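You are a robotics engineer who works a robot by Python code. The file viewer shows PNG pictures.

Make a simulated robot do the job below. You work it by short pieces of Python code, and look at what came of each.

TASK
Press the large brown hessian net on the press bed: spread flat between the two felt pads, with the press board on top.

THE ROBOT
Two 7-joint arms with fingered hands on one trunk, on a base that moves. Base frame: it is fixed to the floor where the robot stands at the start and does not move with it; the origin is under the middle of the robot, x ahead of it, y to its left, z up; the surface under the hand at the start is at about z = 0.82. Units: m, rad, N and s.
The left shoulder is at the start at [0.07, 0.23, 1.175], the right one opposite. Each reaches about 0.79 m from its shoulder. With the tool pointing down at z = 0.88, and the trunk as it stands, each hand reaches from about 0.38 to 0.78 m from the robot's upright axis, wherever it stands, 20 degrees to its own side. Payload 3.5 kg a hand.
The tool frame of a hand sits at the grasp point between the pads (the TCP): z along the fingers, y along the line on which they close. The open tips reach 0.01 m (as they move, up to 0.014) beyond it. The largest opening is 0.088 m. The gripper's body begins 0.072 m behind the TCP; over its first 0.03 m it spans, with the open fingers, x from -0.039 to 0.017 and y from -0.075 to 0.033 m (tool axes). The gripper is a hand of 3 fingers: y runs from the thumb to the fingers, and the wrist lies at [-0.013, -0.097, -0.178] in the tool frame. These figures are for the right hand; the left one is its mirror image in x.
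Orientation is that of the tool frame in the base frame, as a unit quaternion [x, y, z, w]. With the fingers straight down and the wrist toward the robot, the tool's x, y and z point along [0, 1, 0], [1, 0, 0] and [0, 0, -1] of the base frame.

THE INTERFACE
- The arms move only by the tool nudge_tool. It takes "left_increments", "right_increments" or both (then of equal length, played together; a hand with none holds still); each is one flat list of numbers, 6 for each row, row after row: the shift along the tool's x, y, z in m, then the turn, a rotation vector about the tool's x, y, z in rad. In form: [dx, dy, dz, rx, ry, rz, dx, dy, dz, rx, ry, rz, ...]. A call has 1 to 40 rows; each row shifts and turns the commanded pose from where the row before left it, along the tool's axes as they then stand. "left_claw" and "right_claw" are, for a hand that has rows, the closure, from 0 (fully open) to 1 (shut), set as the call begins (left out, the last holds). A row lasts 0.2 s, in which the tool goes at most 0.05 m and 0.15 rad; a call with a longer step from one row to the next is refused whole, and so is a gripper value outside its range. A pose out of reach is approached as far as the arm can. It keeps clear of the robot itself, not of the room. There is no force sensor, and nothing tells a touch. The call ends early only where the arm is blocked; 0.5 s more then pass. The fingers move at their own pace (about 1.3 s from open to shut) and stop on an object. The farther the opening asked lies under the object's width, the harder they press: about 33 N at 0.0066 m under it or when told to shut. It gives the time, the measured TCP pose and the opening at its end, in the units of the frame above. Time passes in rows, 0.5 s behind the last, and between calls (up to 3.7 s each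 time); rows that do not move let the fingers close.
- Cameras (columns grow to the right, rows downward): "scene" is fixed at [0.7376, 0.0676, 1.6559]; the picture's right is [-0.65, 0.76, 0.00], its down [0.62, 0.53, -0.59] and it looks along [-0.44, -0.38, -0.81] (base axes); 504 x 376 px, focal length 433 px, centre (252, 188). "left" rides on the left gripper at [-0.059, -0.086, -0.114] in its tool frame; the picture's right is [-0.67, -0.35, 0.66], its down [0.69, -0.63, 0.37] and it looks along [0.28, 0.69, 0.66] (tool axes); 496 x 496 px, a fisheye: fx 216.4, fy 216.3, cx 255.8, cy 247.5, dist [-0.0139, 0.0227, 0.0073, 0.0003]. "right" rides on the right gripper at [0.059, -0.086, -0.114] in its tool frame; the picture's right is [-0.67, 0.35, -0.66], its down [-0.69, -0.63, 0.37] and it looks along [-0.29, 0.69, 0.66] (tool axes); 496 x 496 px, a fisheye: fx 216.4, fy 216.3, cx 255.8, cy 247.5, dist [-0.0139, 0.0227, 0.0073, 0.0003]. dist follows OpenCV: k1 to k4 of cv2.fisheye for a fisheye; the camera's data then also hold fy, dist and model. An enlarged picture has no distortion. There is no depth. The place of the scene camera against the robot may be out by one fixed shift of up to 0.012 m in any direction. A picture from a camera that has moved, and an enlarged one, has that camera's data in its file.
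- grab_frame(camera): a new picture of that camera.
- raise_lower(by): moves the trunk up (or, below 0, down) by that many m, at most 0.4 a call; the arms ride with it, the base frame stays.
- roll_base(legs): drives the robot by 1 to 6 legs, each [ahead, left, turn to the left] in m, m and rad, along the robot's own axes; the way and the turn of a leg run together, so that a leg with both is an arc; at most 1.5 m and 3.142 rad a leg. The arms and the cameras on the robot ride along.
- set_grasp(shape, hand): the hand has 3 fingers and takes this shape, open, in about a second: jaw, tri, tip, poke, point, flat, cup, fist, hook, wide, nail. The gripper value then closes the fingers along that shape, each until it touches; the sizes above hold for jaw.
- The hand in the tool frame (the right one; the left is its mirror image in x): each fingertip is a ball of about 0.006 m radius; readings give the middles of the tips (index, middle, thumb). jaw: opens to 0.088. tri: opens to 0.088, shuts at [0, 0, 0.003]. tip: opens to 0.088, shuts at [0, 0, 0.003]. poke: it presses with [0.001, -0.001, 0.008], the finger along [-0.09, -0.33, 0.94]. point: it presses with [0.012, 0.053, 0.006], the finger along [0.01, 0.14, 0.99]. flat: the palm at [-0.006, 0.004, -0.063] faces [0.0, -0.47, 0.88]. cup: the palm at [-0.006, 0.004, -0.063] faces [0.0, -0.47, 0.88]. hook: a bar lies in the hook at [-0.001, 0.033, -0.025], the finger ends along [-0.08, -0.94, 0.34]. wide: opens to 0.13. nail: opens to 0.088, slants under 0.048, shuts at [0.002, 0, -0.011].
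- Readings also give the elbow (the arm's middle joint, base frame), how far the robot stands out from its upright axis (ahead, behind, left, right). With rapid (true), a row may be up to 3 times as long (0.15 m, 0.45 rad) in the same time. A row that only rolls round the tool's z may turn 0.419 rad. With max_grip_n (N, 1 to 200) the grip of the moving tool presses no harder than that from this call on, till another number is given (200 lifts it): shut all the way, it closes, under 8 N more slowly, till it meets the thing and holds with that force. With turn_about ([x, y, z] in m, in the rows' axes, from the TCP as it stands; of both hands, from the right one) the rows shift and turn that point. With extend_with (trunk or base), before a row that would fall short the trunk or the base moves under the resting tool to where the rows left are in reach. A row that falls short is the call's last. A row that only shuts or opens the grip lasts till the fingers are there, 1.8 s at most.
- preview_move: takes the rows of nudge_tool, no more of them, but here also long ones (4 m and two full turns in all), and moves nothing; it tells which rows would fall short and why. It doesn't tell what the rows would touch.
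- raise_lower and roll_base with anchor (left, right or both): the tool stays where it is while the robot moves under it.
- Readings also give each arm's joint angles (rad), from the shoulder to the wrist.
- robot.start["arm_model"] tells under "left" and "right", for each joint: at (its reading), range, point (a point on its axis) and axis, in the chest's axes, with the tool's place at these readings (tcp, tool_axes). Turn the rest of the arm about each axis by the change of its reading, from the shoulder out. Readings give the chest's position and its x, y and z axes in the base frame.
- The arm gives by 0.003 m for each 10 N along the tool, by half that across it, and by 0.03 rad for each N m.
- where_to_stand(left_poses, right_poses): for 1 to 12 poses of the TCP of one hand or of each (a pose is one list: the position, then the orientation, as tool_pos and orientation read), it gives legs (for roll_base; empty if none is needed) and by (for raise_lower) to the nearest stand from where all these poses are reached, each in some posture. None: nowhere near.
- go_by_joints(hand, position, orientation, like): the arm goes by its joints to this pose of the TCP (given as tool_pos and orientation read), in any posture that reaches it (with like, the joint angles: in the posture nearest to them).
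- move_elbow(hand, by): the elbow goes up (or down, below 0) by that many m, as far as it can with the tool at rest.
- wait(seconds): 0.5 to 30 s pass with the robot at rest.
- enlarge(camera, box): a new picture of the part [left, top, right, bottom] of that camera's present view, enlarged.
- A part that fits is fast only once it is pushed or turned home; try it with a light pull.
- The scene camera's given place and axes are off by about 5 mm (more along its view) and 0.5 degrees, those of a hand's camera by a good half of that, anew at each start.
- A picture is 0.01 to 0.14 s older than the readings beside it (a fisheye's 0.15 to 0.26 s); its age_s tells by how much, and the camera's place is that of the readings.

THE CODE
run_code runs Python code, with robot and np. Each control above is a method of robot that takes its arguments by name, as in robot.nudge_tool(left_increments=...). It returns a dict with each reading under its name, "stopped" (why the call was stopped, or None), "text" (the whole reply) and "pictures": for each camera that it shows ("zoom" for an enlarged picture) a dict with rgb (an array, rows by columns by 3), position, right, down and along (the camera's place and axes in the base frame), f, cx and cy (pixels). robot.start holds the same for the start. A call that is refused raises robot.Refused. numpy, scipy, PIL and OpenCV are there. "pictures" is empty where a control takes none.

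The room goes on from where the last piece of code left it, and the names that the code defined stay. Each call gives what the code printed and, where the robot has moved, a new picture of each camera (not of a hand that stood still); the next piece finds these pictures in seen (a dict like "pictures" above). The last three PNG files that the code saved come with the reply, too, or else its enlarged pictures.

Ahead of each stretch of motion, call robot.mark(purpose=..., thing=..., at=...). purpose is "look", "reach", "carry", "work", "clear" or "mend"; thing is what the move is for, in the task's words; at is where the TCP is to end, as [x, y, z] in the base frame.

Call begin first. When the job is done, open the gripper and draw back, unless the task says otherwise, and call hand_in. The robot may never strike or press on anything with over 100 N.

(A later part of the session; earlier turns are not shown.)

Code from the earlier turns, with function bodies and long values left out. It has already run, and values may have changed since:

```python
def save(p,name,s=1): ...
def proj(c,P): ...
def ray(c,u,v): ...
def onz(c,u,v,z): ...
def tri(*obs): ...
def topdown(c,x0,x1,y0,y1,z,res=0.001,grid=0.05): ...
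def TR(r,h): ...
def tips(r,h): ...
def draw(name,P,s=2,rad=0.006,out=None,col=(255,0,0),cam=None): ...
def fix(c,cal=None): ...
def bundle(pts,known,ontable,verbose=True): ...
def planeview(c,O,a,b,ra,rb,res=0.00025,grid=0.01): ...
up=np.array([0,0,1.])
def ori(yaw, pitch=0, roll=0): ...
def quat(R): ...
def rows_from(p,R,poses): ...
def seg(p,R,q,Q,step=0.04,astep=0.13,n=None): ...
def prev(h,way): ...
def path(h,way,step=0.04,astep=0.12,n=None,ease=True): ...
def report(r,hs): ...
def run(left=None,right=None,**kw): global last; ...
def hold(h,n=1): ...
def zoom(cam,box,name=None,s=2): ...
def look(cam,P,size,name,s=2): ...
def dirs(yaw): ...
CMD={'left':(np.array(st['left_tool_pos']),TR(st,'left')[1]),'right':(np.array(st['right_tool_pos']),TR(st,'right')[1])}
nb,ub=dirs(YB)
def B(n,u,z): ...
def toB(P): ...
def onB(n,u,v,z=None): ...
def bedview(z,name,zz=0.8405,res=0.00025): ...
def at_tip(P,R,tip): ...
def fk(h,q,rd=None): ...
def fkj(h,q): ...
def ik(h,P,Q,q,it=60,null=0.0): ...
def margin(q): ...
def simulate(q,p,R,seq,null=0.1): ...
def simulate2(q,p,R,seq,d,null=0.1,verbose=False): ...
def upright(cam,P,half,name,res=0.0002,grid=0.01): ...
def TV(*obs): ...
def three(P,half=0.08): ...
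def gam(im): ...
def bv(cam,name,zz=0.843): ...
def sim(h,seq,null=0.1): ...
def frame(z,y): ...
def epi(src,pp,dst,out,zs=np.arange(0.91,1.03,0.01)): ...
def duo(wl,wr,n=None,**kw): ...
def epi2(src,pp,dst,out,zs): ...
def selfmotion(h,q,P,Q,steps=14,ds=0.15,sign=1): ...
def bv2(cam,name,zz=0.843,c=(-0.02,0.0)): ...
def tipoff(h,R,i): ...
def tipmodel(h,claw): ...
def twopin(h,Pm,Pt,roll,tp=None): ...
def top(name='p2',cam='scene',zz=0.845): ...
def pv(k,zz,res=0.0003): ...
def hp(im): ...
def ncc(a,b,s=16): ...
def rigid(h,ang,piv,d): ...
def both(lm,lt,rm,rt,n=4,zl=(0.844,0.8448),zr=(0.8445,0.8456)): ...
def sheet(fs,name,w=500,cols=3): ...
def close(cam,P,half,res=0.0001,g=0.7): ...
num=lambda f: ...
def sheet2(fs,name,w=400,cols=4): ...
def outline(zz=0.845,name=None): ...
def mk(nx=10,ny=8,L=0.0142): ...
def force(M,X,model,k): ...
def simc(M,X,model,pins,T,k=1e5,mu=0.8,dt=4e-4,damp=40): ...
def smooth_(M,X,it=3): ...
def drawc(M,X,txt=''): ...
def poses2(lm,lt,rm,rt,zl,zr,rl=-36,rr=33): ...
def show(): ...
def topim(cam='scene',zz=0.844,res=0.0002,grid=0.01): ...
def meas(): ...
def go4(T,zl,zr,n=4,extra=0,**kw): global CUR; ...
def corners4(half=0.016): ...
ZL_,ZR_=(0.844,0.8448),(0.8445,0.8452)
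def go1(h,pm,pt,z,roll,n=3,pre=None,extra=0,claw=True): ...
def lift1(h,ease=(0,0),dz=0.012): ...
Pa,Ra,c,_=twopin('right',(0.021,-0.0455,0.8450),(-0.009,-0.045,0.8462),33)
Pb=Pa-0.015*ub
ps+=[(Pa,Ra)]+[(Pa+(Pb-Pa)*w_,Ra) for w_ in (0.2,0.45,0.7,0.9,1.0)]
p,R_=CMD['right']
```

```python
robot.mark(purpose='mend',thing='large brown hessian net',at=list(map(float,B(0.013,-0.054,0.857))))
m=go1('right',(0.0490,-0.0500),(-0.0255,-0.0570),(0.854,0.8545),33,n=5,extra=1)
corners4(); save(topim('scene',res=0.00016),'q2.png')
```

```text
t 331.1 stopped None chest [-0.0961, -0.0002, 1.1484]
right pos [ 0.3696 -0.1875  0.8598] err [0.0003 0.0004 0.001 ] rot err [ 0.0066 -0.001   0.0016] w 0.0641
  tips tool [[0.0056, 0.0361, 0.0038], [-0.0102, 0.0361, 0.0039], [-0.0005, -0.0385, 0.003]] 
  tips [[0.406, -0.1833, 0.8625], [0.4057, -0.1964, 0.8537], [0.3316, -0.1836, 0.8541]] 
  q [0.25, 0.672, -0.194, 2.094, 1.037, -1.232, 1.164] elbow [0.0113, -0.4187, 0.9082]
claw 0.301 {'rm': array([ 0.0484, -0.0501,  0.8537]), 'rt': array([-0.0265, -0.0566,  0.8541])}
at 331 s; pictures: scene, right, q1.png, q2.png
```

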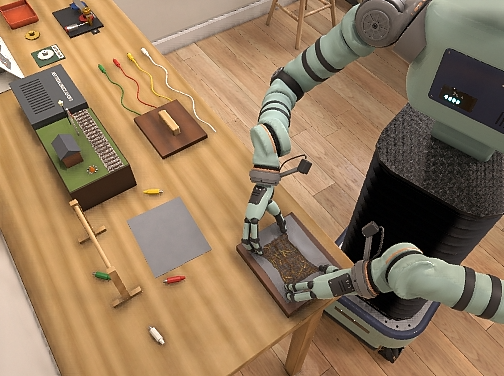

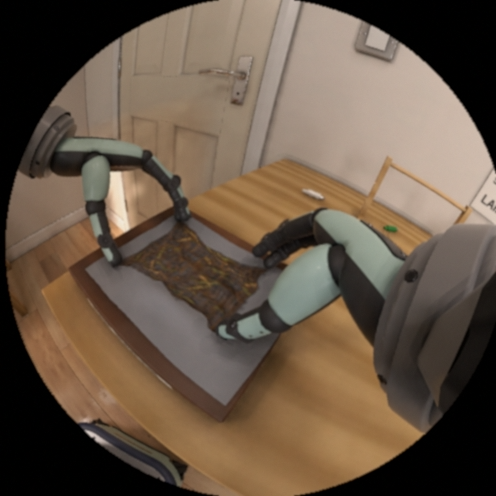

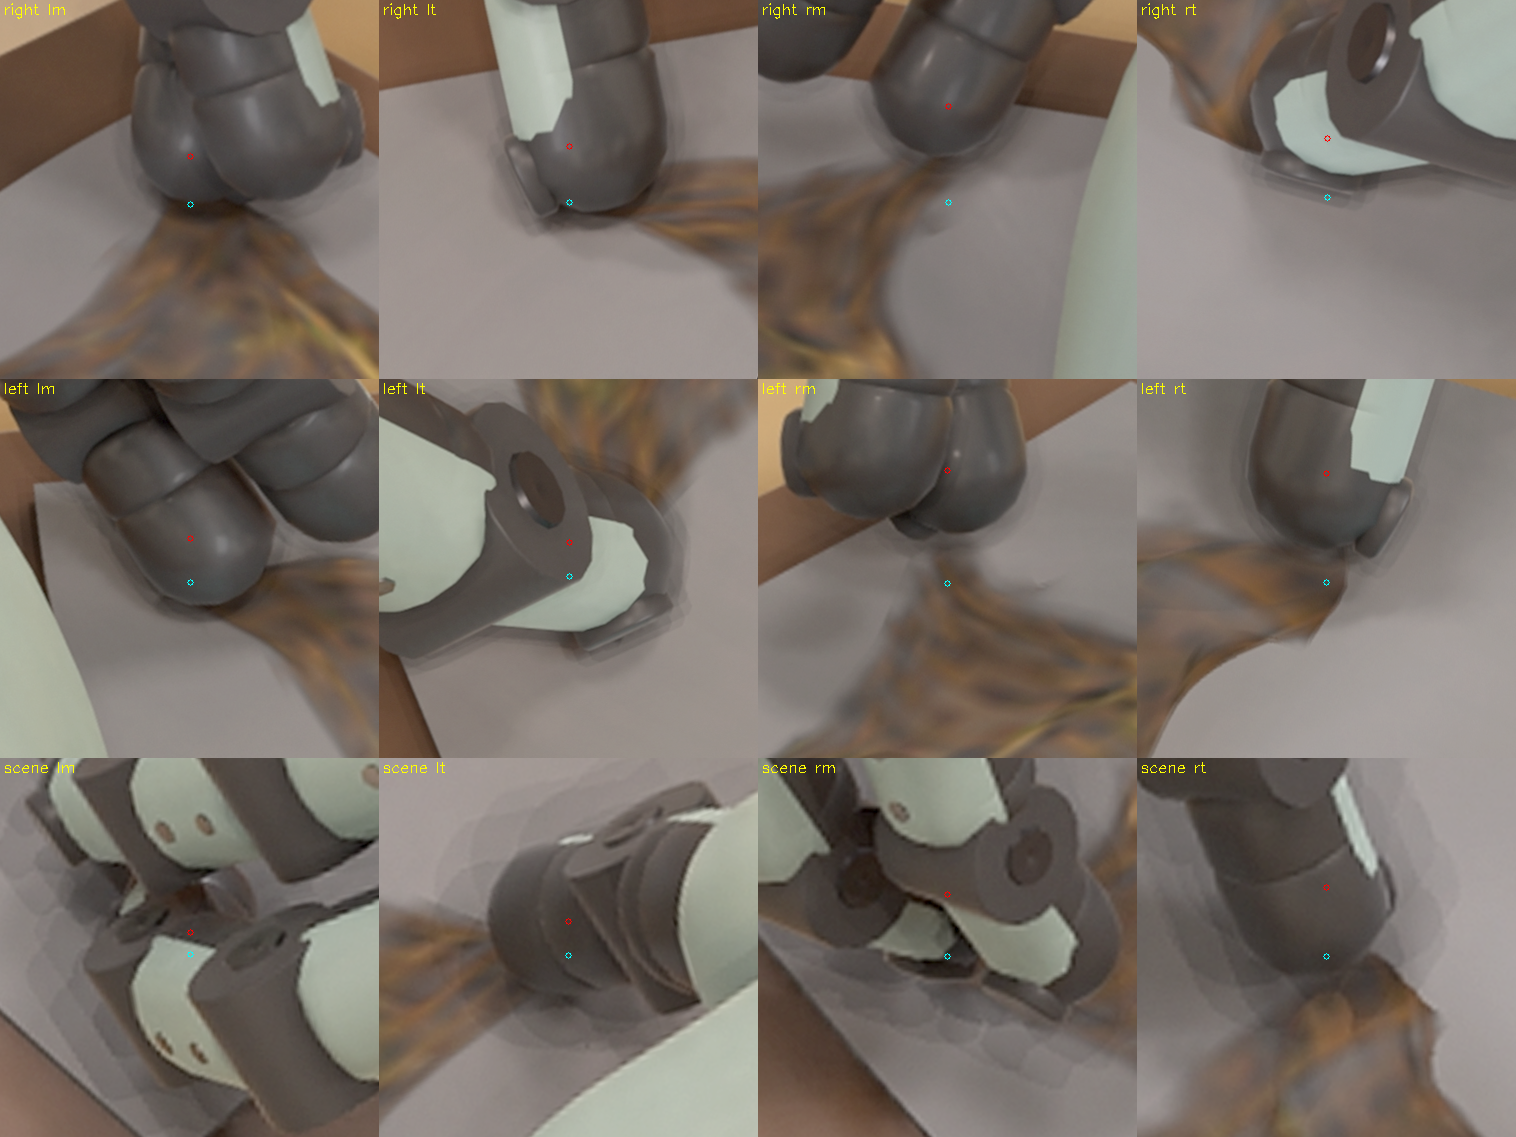

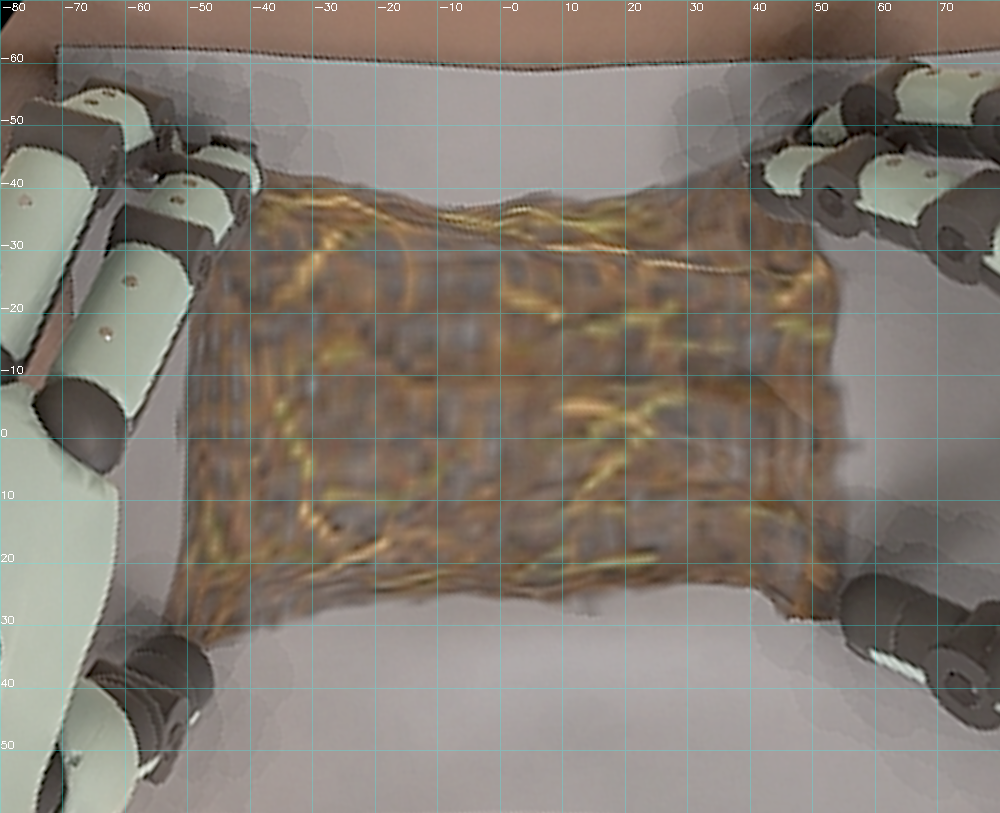

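```python
robot.mark(purpose='work',thing='large brown hessian net',at=list(map(float,B(0.010,-0.056,0.849))))
ZR_=(0.8443,0.8450)
m=go1('right',(0.0497,-0.0502),(-0.0245,-0.0568),ZR_,33,n=3,claw=False)
m=go1('right',(0.0497,-0.0560),(-0.0290,-0.0590),ZR_,33,n=6,extra=2)
save(topim('scene',res=0.00016),'q2.png')
```

```text
t 331.9 stopped None chest [-0.0957, -0.0016, 1.1477]
right pos [ 0.3709 -0.188   0.8521] err [0.0008 0.0001 0.0029] rot err [0.0024 0.0028 0.0003] w 0.0644
  tips tool [[0.0056, 0.0361, 0.0038], [-0.0085, 0.0362, 0.0022], [0.001, -0.039, 0.0028]] 
  tips [[0.4073, -0.184, 0.8545], [0.4069, -0.1967, 0.8482], [0.3324, -0.1827, 0.8476]] 
  q [0.251, 0.665, -0.201, 2.075, 1.025, -1.22, 1.154] elbow [0.014, -0.4152, 0.9081]
claw 0.305 {'rm': array([ 0.0496, -0.05  ,  0.8482]), 'rt': array([-0.026 , -0.0556,  0.8476])}
t 334.0 stopped None chest [-0.0957, 0.0004, 1.1473]
right pos [ 0.3686 -0.1907  0.8518] err [0.0015 0.0006 0.0027] rot err [ 0.0063 -0.0043  0.0044] w 0.0667
  tips tool [[0.0056, 0.0385, 0.0046], [-0.008, 0.0405, 0.003], [0.0022, -0.0386, 0.0036]] 
  tips [[0.4077, -0.1885, 0.8539], [0.4085, -0.2009, 0.8479], [0.331, -0.182, 0.8472]] 
  q [0.227, 0.642, -0.19, 2.103, 0.967, -1.243, 1.211] elbow [0.0066, -0.4131, 0.9015]
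claw 0.255 {'rm': array([ 0.0523, -0.0538,  0.8479]), 'rt': array([-0.0275, -0.0552,  0.8472])}
at 334 s; pictures: scene, right, q2.png
```

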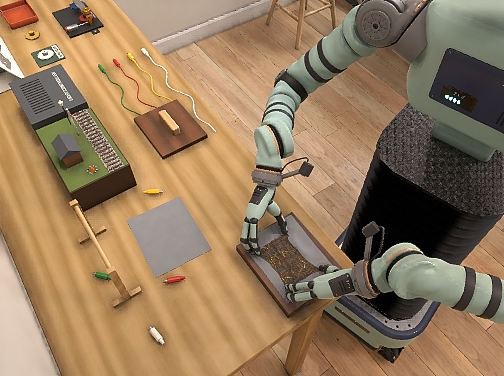

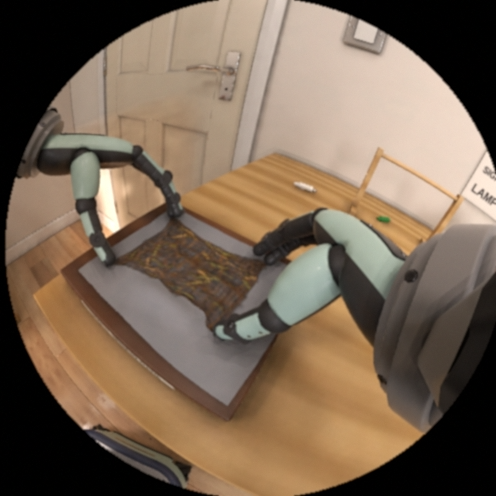

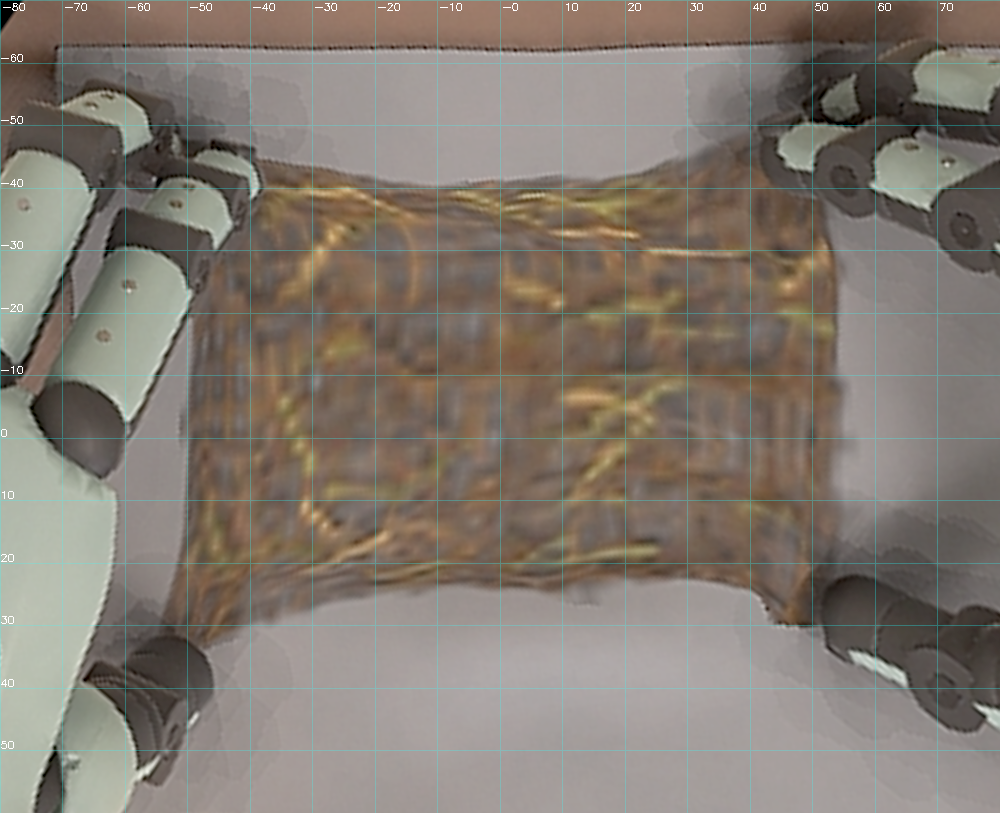

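```python
robot.mark(purpose='work',thing='large brown hessian net',at=list(map(float,B(0.008,-0.060,0.849))))
A_=np.array
m=go4(dict(lm=A_([0.0496,0.0605]),lt=A_([-0.0387,0.0615]),rm=A_([0.0490,-0.059]),rt=A_([-0.0345,-0.062])),ZL_,ZR_,n=6,extra=4)
save(topim('scene',res=0.00016),'q2.png')
```

```text
dist [0.112 0.113 0.114 0.116 0.116 0.117]
every row is in reach
claw 0.14247291115951233 0.19842487252005245
t 336.5 stopped None chest [-0.096, 0.0005, 1.1474]
left pos [ 0.3881 -0.08    0.8534] err [-0.0034  0.0001  0.0046] rot err [-0.0124 -0.002  -0.005 ] w 0.0759
  tips tool [[-0.0046, 0.0432, 0.0042], [0.0094, 0.0444, 0.0032], [-0.0008, -0.0431, 0.0031]] 
  tips [[0.4266, -0.1005, 0.8559], [0.4322, -0.0899, 0.8485], [0.347, -0.0678, 0.8482]] 
  q [1.026, 0.534, -1.075, 1.658, -2.625, 0.805, -2.155] elbow [0.2031, 0.3238, 0.9876]
right pos [ 0.3647 -0.1909  0.8528] err [0.0014 0.0025 0.0038] rot err [ 0.008  -0.0062  0.003 ] w 0.07
  tips tool [[0.005, 0.0411, 0.0035], [-0.0103, 0.0425, 0.0033], [0.0004, -0.0414, 0.0022]] 
  tips [[0.4062, -0.1905, 0.8556], [0.4064, -0.2035, 0.8475], [0.3241, -0.1837, 0.8482]] 
  q [0.209, 0.642, -0.183, 2.121, 0.96, -1.244, 1.225] elbow [-0.0008, -0.414, 0.8993]
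{'lm': array([0.0468, 0.0596, 0.8485]), 'lt': array([-0.0413,  0.0592,  0.8482]), 'rm': array([ 0.0508, -0.0568,  0.8475]), 'rt': array([-0.0337, -0.0586,  0.8482])}
far 0.1165 near 0.1181 left 0.0881 right 0.0846 diag 0.1431 0.1482
at 336 s; pictures: scene, right, left, q2.png
```

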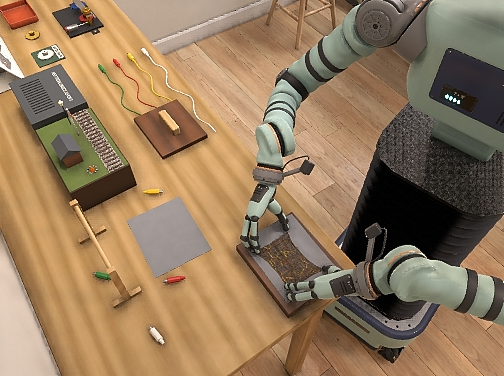

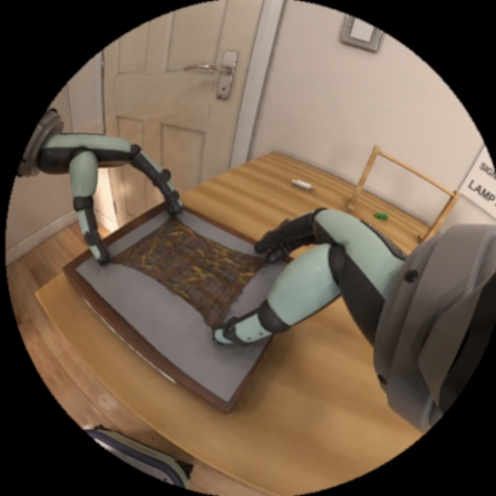

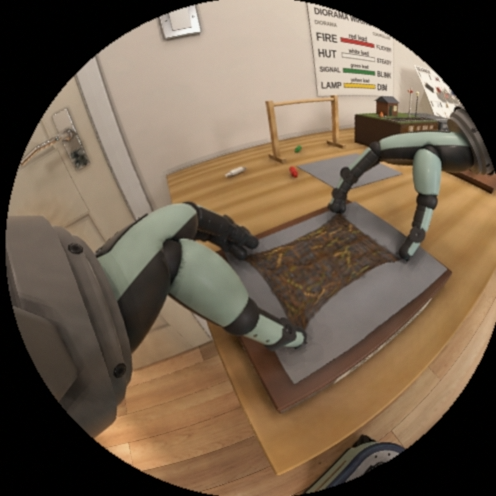

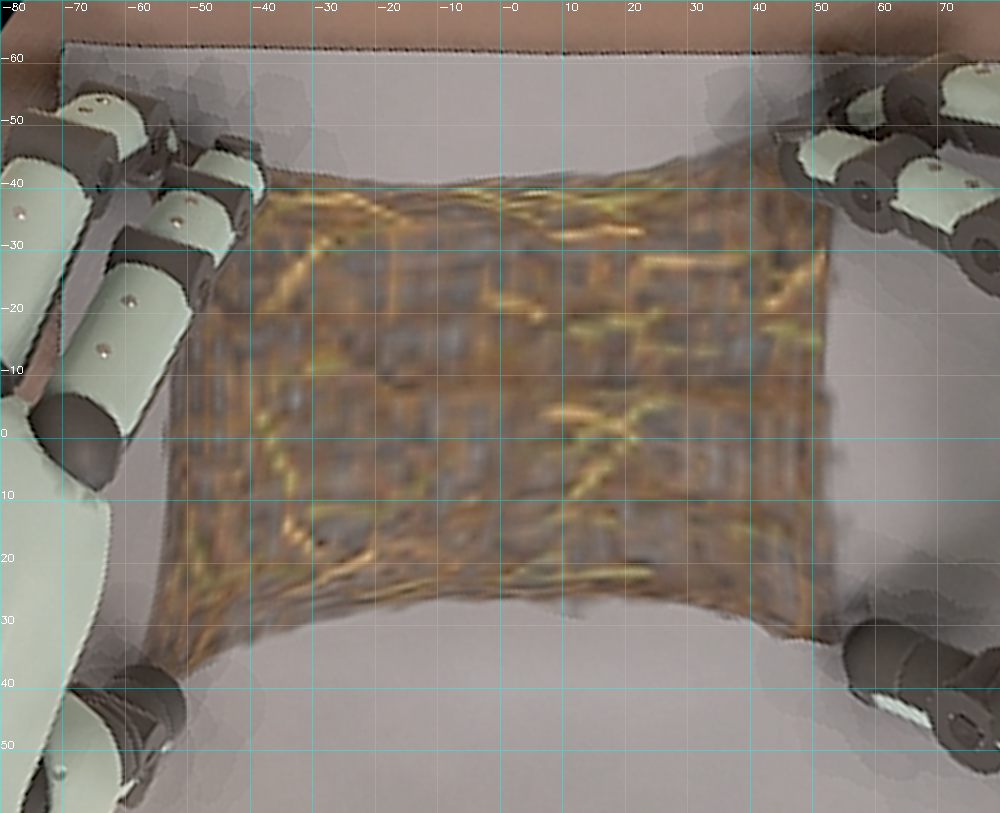

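```python
m=go4(dict(lm=A_([0.0496,0.062]),lt=A_([-0.0387,0.0625]),rm=A_([0.0495,-0.0615]),rt=A_([-0.0378,-0.0635])),ZL_,ZR_,n=8,extra=6)
save(topim('scene',res=0.00016),'q2.png')
```

```text
dist [0.117 0.117 0.118 0.118 0.119 0.119 0.12  0.12 ]
every row is in reach
claw 0.14252288891418813 0.15404944965149395
t 339.7 stopped None chest [-0.0956, 0.0009, 1.1474]
left pos [ 0.3891 -0.0772  0.851 ] err [-0.0027  0.0017  0.0022] rot err [-0.0014 -0.0002 -0.004 ] w 0.0779
  tips tool [[-0.0046, 0.0432, 0.0042], [0.0084, 0.0445, 0.0035], [-0.0044, -0.0444, 0.0029]] 
  tips [[0.4277, -0.0974, 0.8532], [0.433, -0.0877, 0.8463], [0.3456, -0.0674, 0.8482]] 
  q [1.026, 0.538, -1.077, 1.663, -2.641, 0.819, -2.147] elbow [0.2028, 0.3267, 0.9905]
right pos [ 0.3618 -0.1918  0.8536] err [0.0003 0.0032 0.0046] rot err [ 0.0033 -0.0044 -0.0024] w 0.0745
  tips tool [[0.0047, 0.0428, 0.0041], [-0.0099, 0.0432, 0.0044], [0.0001, -0.0427, 0.0033]] 
  tips [[0.405, -0.1926, 0.8557], [0.404, -0.2046, 0.8475], [0.3202, -0.1831, 0.848]] 
  q [0.201, 0.637, -0.18, 2.138, 0.939, -1.271, 1.258] elbow [-0.0016, -0.4129, 0.8964]
{'lm': array([0.047 , 0.062 , 0.8463]), 'lt': array([-0.0427,  0.0593,  0.8482]), 'rm': array([ 0.0489, -0.0585,  0.8475]), 'rt': array([-0.0376, -0.0591,  0.848 ])}
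far 0.1204 near 0.1185 left 0.0898 right 0.0865 diag 0.1477 0.1491
at 340 s; pictures: scene, right, q2.png
```

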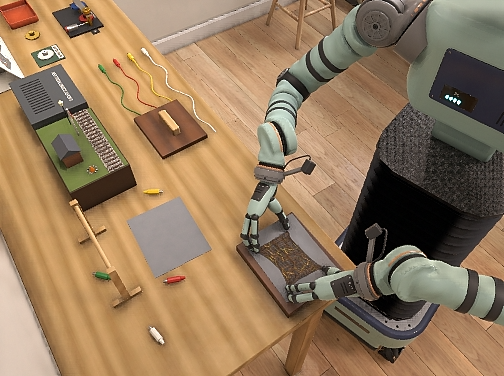

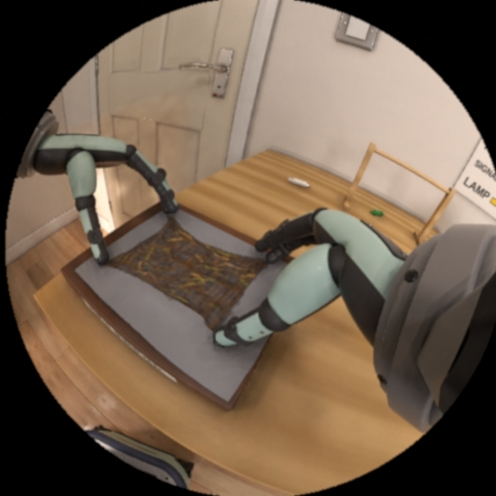

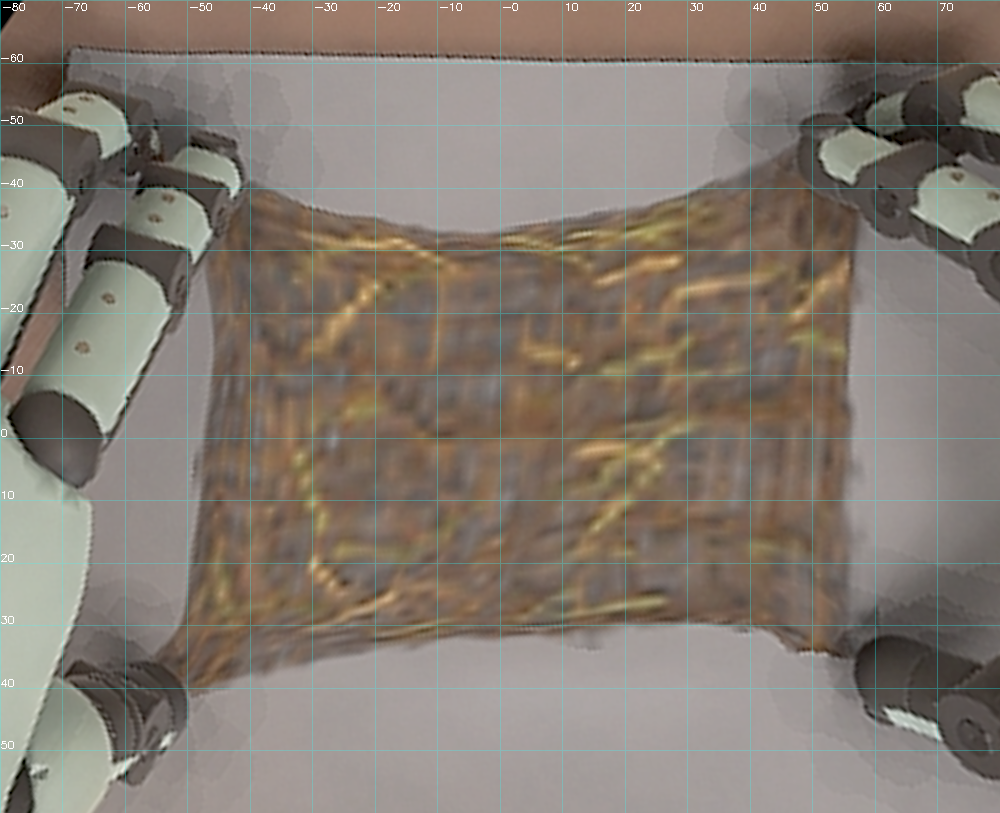

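```python
robot.mark(purpose='mend',thing='large brown hessian net',at=list(map(float,B(0.002,-0.035,0.862))))
(pL,RL_),(pR,RR_)=CMD['left'],CMD['right']
steps=((0.002,0.001),(0.0035,0.003),(0.004,0.007),(0.004,0.013),(0.004,0.018))
run(left=[(pL-ub*e_+up*z_,RL_) for e_,z_ in steps],right=[(pR+ub*e_+up*z_,RR_) for e_,z_ in steps])
print(meas()); save(topim('right',res=0.00016),'q1.png'); save(topim('scene',res=0.00016),'q2.png'); top('q3',zz=0.842)
```

```text
t 341.2 stopped None chest [-0.0938, -0.0011, 1.149]
left pos [ 0.389  -0.0822  0.8652] err [-0.0018  0.0006 -0.0016] rot err [ 0.0012 -0.003  -0.0016] w 0.0753
  tips tool [[-0.0046, 0.0432, 0.0042], [0.0086, 0.0443, 0.0031], [0.0001, -0.0451, 0.0023]] 
  tips [[0.4277, -0.1023, 0.8675], [0.4329, -0.0922, 0.8607], [0.3463, -0.0685, 0.8601]] 
  q [1.037, 0.536, -1.056, 1.689, -2.653, 0.869, -2.154] elbow [0.2053, 0.3248, 0.9958]
right pos [ 0.3661 -0.1911  0.8671] err [ 0.0035 -0.      0.0001] rot err [-0.0019  0.0046 -0.0016] w 0.0745
  tips tool [[0.0047, 0.0428, 0.0041], [-0.0083, 0.042, 0.0031], [-0.0001, -0.044, 0.0025]] 
  tips [[0.4093, -0.1918, 0.8688], [0.4071, -0.2031, 0.8626], [0.3231, -0.1829, 0.8623]] 
  q [0.232, 0.648, -0.176, 2.161, 0.969, -1.332, 1.306] elbow [0.0116, -0.4141, 0.9057]
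{'lm': array([0.0481, 0.0576, 0.8607]), 'lt': array([-0.0417,  0.0583,  0.8601]), 'rm': array([ 0.0514, -0.0562,  0.8626]), 'rt': array([-0.035 , -0.0581,  0.8623])}
at 341 s; pictures: scene, right, left, q1.png, q2.png, q3.png
```

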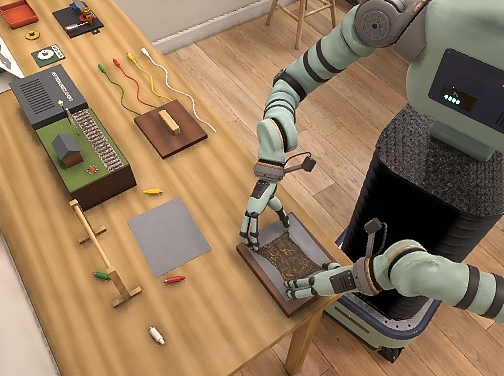

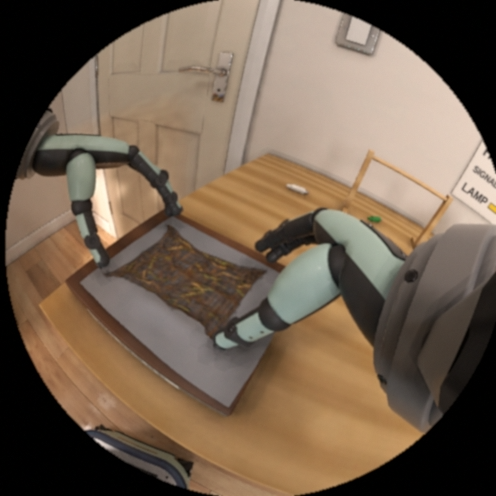

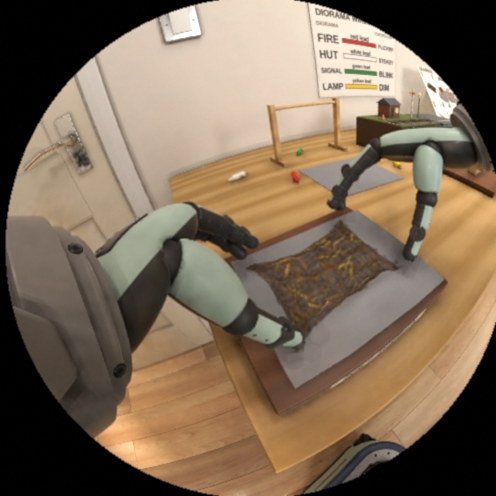

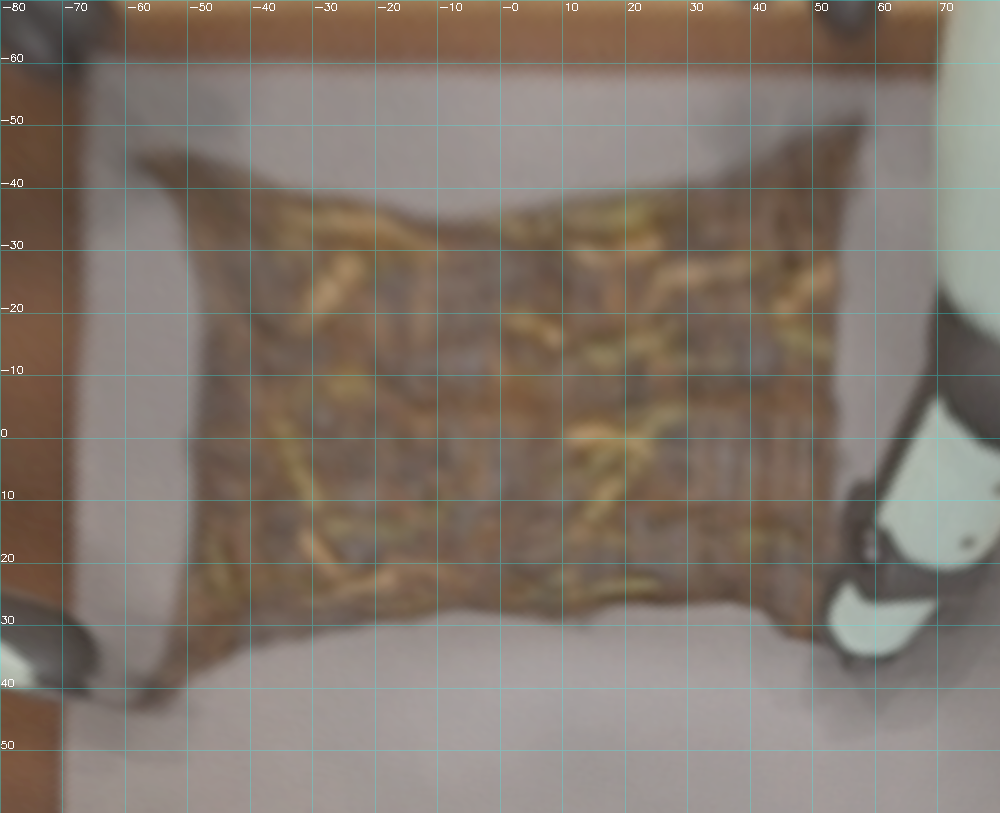

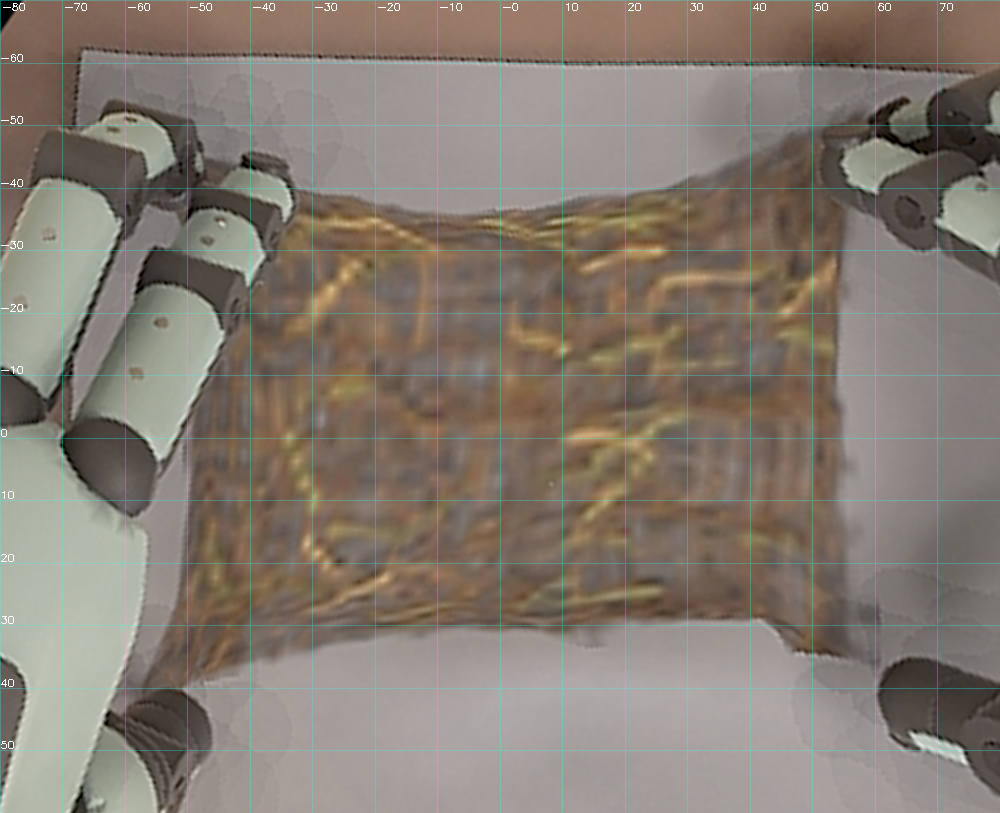

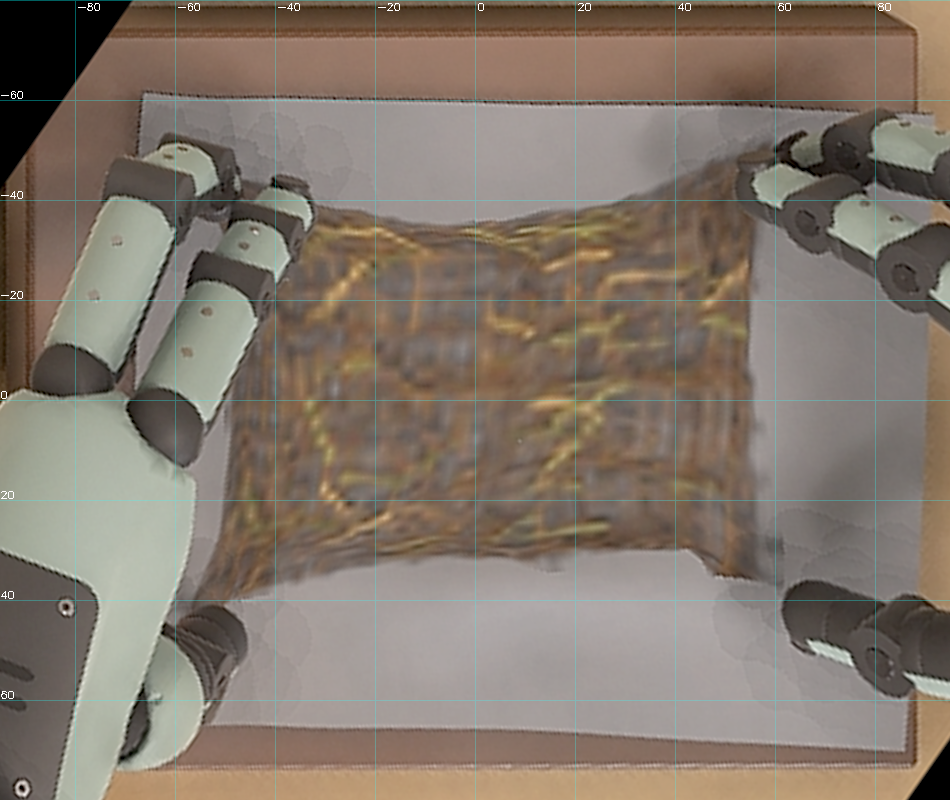

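```python
print([j['range'] for j in robot.start['arm_model']['left']['joints']] if 'joints' in robot.start['arm_model']['left'] else robot.start['arm_model']['left'])
for rl,rr in ((-36,33),(-42,38),(-46,40)):
    a_,b_,cl,cr=poses2((0.040,0.025),(-0.034,0.027),(0.0395,-0.018),(-0.031,-0.016),(0.846,0.846),(0.846,0.846),rl,rr)
    pl=path('left',[a_],n=4); pr=path('right',[b_],n=4)
    print(rl,rr,round(cl,2),round(cr,2),robot.preview_move(left_increments=rows_from(*CMD['left'],pl),right_increments=rows_from(*CMD['right'],pr))['text'][:400])
    for h,(p_,R_),s_ in (('left',a_,-1),('right',b_,1)): print(h,'cam',toB(p_+R_@[s_*0.059,-0.086,-0.114]))
```

```text
{'at': [2.41082, 0.57596, -1.57045, 1.59802, -1.98287, 1.6441, -2.10173], 'range': [[-1.15192, 2.96706], [-0.40143, 2.56563], [-2.56563, 2.56563], [0.03491, 2.51327], [-2.86234, 2.86234], [-2.86234, 2.86234], [-3.00197, 3.00197]], 'point': [[0.0377, 0.1752, 0.0006], [0.0509, 0.2324, 0.0337], [0.1088, 0.2369, 0.1029], [0.2491, 0.2192, 0.2619], [0.2827, 0.1301, 0.274], [0.3146, -0.0604, 0.2528], [0.3536, -0.0606, 0.2141]], 'axis': [[0.0003, -0.9559, -0.2937], [-0.7459, -0.1958, 0.6366], [-0.6408, -0.0499, -0.7661], [0.746, 0.1954, -0.6367], [-0.164, 0.9805, 0.1088], [0.1714, 0.441, 0.881], [-0.7096, 0.0023, 0.7047]], 'slides': [False, False, False, False, False, False, False], 'tcp': [0.4359, -0.0736, 0.0907], 'tool_axes': [[0.0003, 1.0, -0.0029], [0.9898, 0.0001, 0.1426], [0.1426, -0.0029, -0.9898]]}
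-36 33 0.31 0.35 every row is in reach
left fingertips at the last pose, as now bent (base frame): [[0.416, -0.134, 0.853], [0.422, -0.124, 0.846], [0.337, -0.097, 0.844]]
right fingertips at the last pose, as now bent (base frame): [[0.416, -0.152, 0.853], [0.414, -0.164, 0.846], [0.33, -0.141, 0.844]]
left cam [-0.0916  0.0543  0.9695]
right cam [-0.0919 -0.0342  0.9704]
-42 38 0.31 0.35 every row is in reach
left fingertips at the last pose, as now bent (base frame): [[0.417, -0.133, 0.854], [0.422, -0.123, 0.846], [0.337, -0.097, 0.844]]
right fingertips at the last pose, as now bent (base frame): [[0.416, -0.153, 0.854], [0.414, -0.165, 0.846], [0.33, -0.141, 0.844]]
left cam [-0.0912  0.0671  0.9661]
right cam [-0.0922 -0.0449  0.9682]
-46 40 0.31 0.35 every row is in reach
left fingertips at the last pose, as now bent (base frame): [[0.417, -0.133, 0.855], [0.422, -0.123, 0.846], [0.337, -0.097, 0.844]]
right fingertips at the last pose, as now bent (base frame): [[0.416, -0.153, 0.854], [0.414, -0.165, 0.846], [0.33, -0.141, 0.844]]
left cam [-0.091   0.0754  0.9632]
right cam [-0.0923 -0.0492  0.9671]
at 341 s; pictures: scene
```

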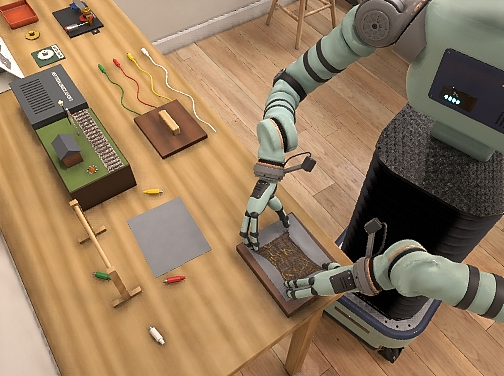

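```python
robot.mark(purpose='mend',thing='large brown hessian net',at=list(map(float,B(0.004,-0.015,0.857))))
RO=dict(rl=-40,rr=36)
m=go4(dict(lm=A_([0.0410,0.025]),lt=A_([-0.0325,0.027]),rm=A_([0.0385,-0.019]),rt=A_([-0.0315,-0.016])),(0.8545,0.8545),(0.854,0.8545),n=5,extra=1,**RO)
corners4(); save(topim('scene',res=0.00016),'q2.png')
```

```text
dist [0.102 0.082 0.062 0.047 0.04 ]
every row is in reach
claw 0.3166621712832523 0.3575276832136893
t 342.7 stopped None chest [-0.0939, -0.0009, 1.149]
left pos [ 0.3799 -0.1127  0.8598] err [-0.0015  0.0004  0.0005] rot err [-0.004  -0.0006  0.0044] w 0.0646
  tips tool [[-0.0045, 0.0391, 0.0035], [0.009, 0.0377, 0.0033], [-0.0005, -0.0371, 0.0037]] 
  tips [[0.4142, -0.1319, 0.8638], [0.4174, -0.122, 0.8552], [0.3446, -0.1022, 0.8537]] 
  q [1.007, 0.457, -1.052, 1.628, -2.639, 0.77, -2.154] elbow [0.1975, 0.3012, 0.9796]
right pos [ 0.3722 -0.1526  0.8571] err [ 0.0015 -0.0014 -0.0019] rot err [-0.0067 -0.0002  0.0006] w 0.0573
  tips tool [[0.0051, 0.034, 0.0042], [-0.0093, 0.034, 0.0031], [0.0008, -0.0347, 0.0021]] 
  tips [[0.4067, -0.153, 0.8596], [0.4049, -0.1652, 0.8521], [0.3388, -0.1438, 0.8529]] 
  q [0.246, 0.517, -0.25, 2.14, 0.792, -1.306, 1.353] elbow [0.0118, -0.3766, 0.8806]
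{'lm': array([0.0407, 0.0249, 0.8552]), 'lt': array([-0.0347,  0.0254,  0.8537]), 'rm': array([ 0.0396, -0.0202,  0.8521]), 'rt': array([-0.0297, -0.0163,  0.8529])}
far 0.045 near 0.042 left 0.0754 right 0.0694 diag 0.0815 0.0872
at 343 s; pictures: scene, right, left, q1.png, q2.png
```

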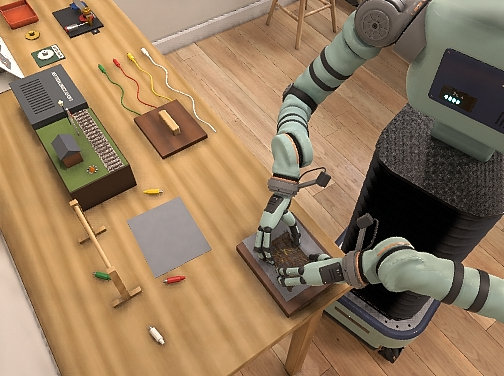

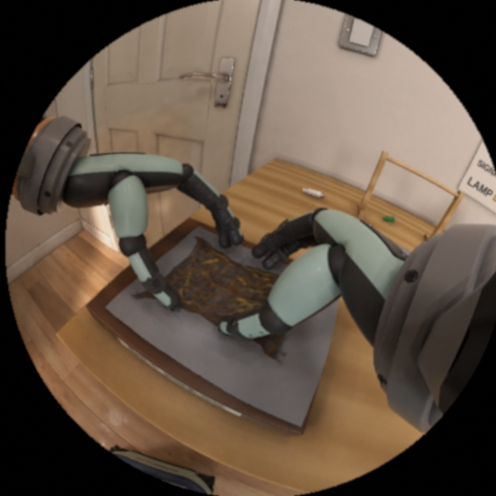

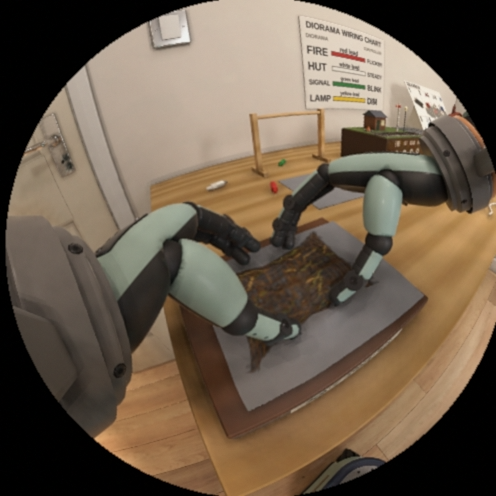

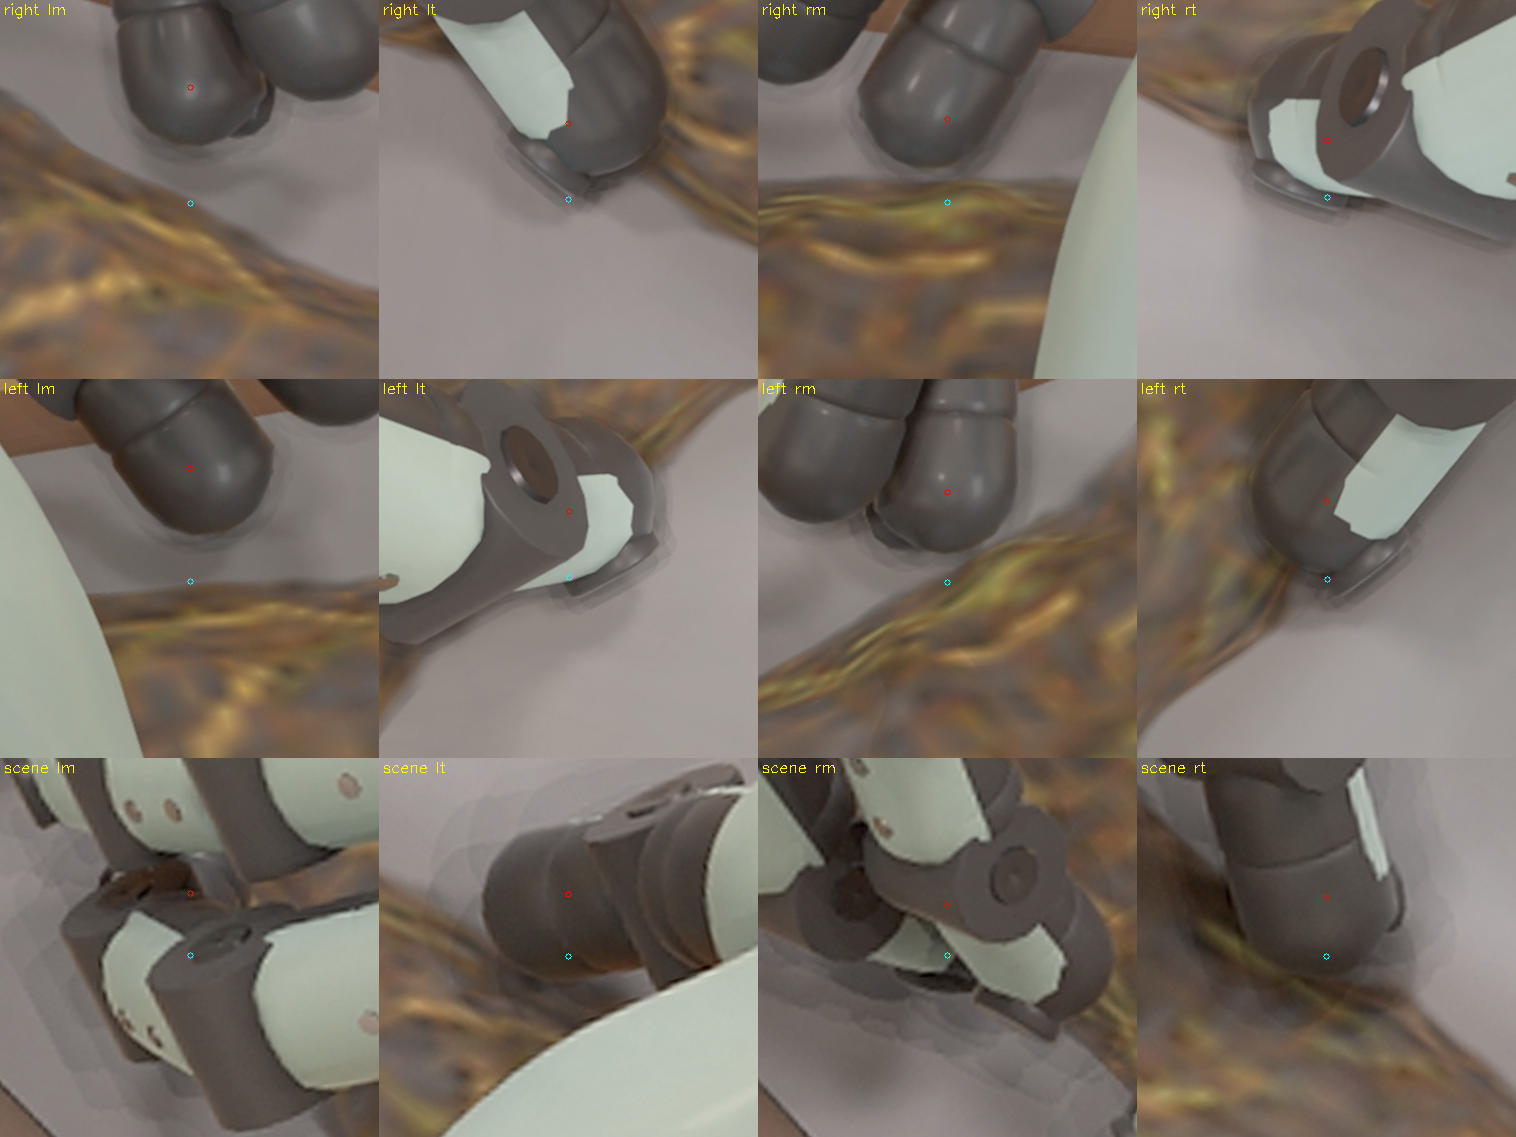

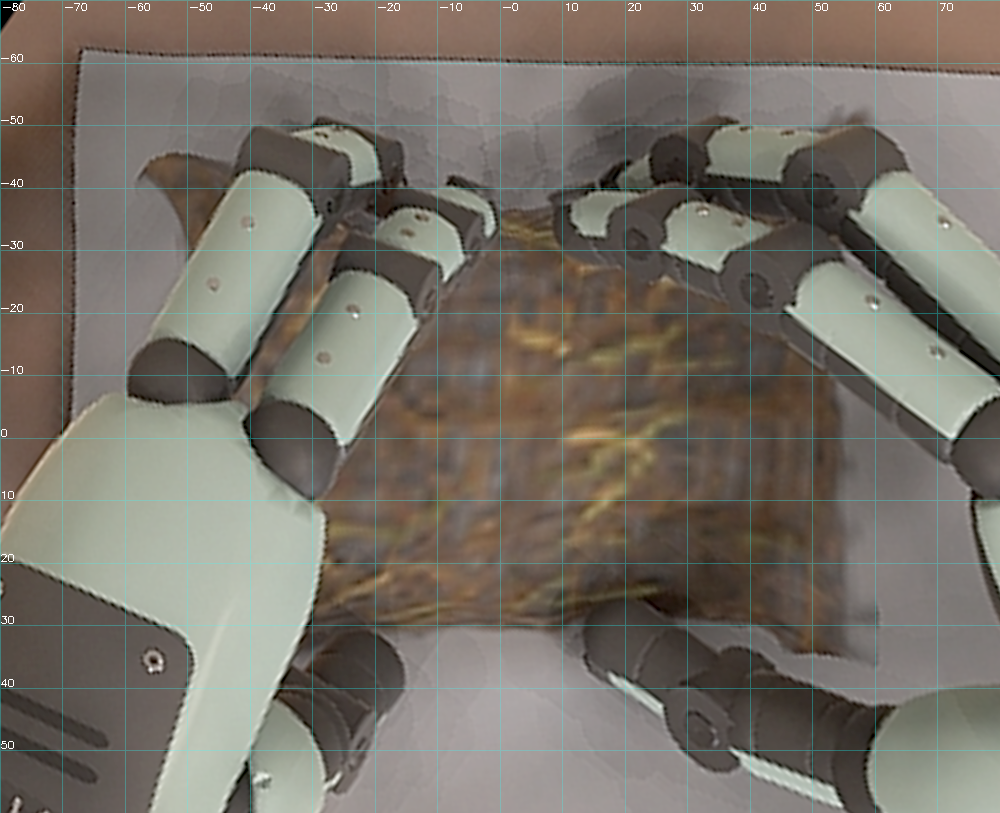

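```python
robot.mark(purpose='work',thing='large brown hessian net',at=list(map(float,B(0.004,-0.016,0.849))))
ZL_,ZR_=(0.844,0.8450),(0.8450,0.8455)
m=go4(dict(lm=A_([0.0388,0.025]),lt=A_([-0.0312,0.027]),rm=A_([0.0385,-0.019]),rt=A_([-0.0315,-0.016])),ZL_,ZR_,n=4,**RO)
save(topim('scene',res=0.00016),'q1.png')
m=go4(dict(lm=A_([0.0423,0.026]),lt=A_([-0.0347,0.028]),rm=A_([0.042,-0.020]),rt=A_([-0.035,-0.017])),ZL_,ZR_,n=2,extra=2,**RO)
save(topim('scene',res=0.00016),'q2.png'); save(np.hstack([topim('left',res=0.0002),topim('right',res=0.0002)]),'q3.png')
```

```text
dist [0.04 0.04 0.04 0.04]
every row is in reach
claw 0.3578860149839171 0.3575276832136893
t 343.7 stopped None chest [-0.0969, -0.0007, 1.1492]
left pos [ 0.3797 -0.1124  0.8525] err [-0.0013  0.0006  0.0031] rot err [-0.0027 -0.0073  0.0008] w 0.0593
  tips tool [[-0.005, 0.0371, 0.0041], [0.009, 0.0352, 0.0033], [-0.0029, -0.0338, 0.0036]] 
  tips [[0.4117, -0.132, 0.856], [0.4148, -0.1211, 0.8475], [0.3468, -0.1043, 0.8485]] 
  q [1.009, 0.452, -1.066, 1.604, -2.609, 0.747, -2.173] elbow [0.2007, 0.3006, 0.9775]
right pos [ 0.3714 -0.152   0.8531] err [ 0.0007 -0.0008  0.0031] rot err [-0.0042 -0.0013  0.0035] w 0.0572
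  tips tool [[0.0051, 0.034, 0.0042], [-0.0091, 0.0345, 0.003], [0.0011, -0.0346, 0.0028]] 
  tips [[0.4059, -0.1523, 0.8556], [0.4046, -0.1645, 0.8484], [0.3383, -0.1427, 0.8485]] 
  q [0.237, 0.515, -0.253, 2.129, 0.784, -1.279, 1.337] elbow [0.0056, -0.3802, 0.8811]
{'lm': array([0.0379, 0.025 , 0.8475]), 'lt': array([-0.0321,  0.0239,  0.8485]), 'rm': array([ 0.0392, -0.0195,  0.8484]), 'rt': array([-0.0305, -0.0154,  0.8485])}
far 0.0446 near 0.0393 left 0.07 right 0.0698 diag 0.0795 0.0835
dist [0.041 0.041]
every row is in reach
claw 0.2753115503029457 0.2749863144182944
t 345.0 stopped None chest [-0.0968, -0.0008, 1.149]
left pos [ 0.3798 -0.1123  0.8522] err [-0.0015 -0.0002  0.0029] rot err [-0.0058 -0.0043 -0.0045] w 0.0632
  tips tool [[-0.005, 0.0371, 0.0041], [0.0089, 0.0366, 0.0035], [-0.0024, -0.0375, 0.0029]] 
  tips [[0.412, -0.1316, 0.8554], [0.4161, -0.1214, 0.8469], [0.3437, -0.1023, 0.8484]] 
  q [1.007, 0.452, -1.065, 1.604, -2.609, 0.752, -2.166] elbow [0.2, 0.3025, 0.9806]
right pos [ 0.3727 -0.1523  0.8535] err [ 0.0022 -0.0002  0.0036] rot err [ 0.0055  0.0023 -0.0052] w 0.0655
  tips tool [[0.0049, 0.0386, 0.0033], [-0.0087, 0.0391, 0.0033], [0.0014, -0.0388, 0.0033]] 
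  tips [[0.4115, -0.1548, 0.8566], [0.4103, -0.1658, 0.8487], [0.3357, -0.141, 0.8488]] 
  q [0.239, 0.508, -0.248, 2.126, 0.784, -1.29, 1.354] elbow [0.0117, -0.3767, 0.8807]
{'lm': array([0.0393, 0.025 , 0.8469]), 'lt': array([-0.0356,  0.025 ,  0.8484]), 'rm': array([ 0.045 , -0.0193,  0.8487]), 'rt': array([-0.0334, -0.0144,  0.8488])}
far 0.0447 near 0.0395 left 0.0749 right 0.0786 diag 0.0827 0.092
at 345 s; pictures: scene, right, left, q1.png, q2.png, q3.png
```

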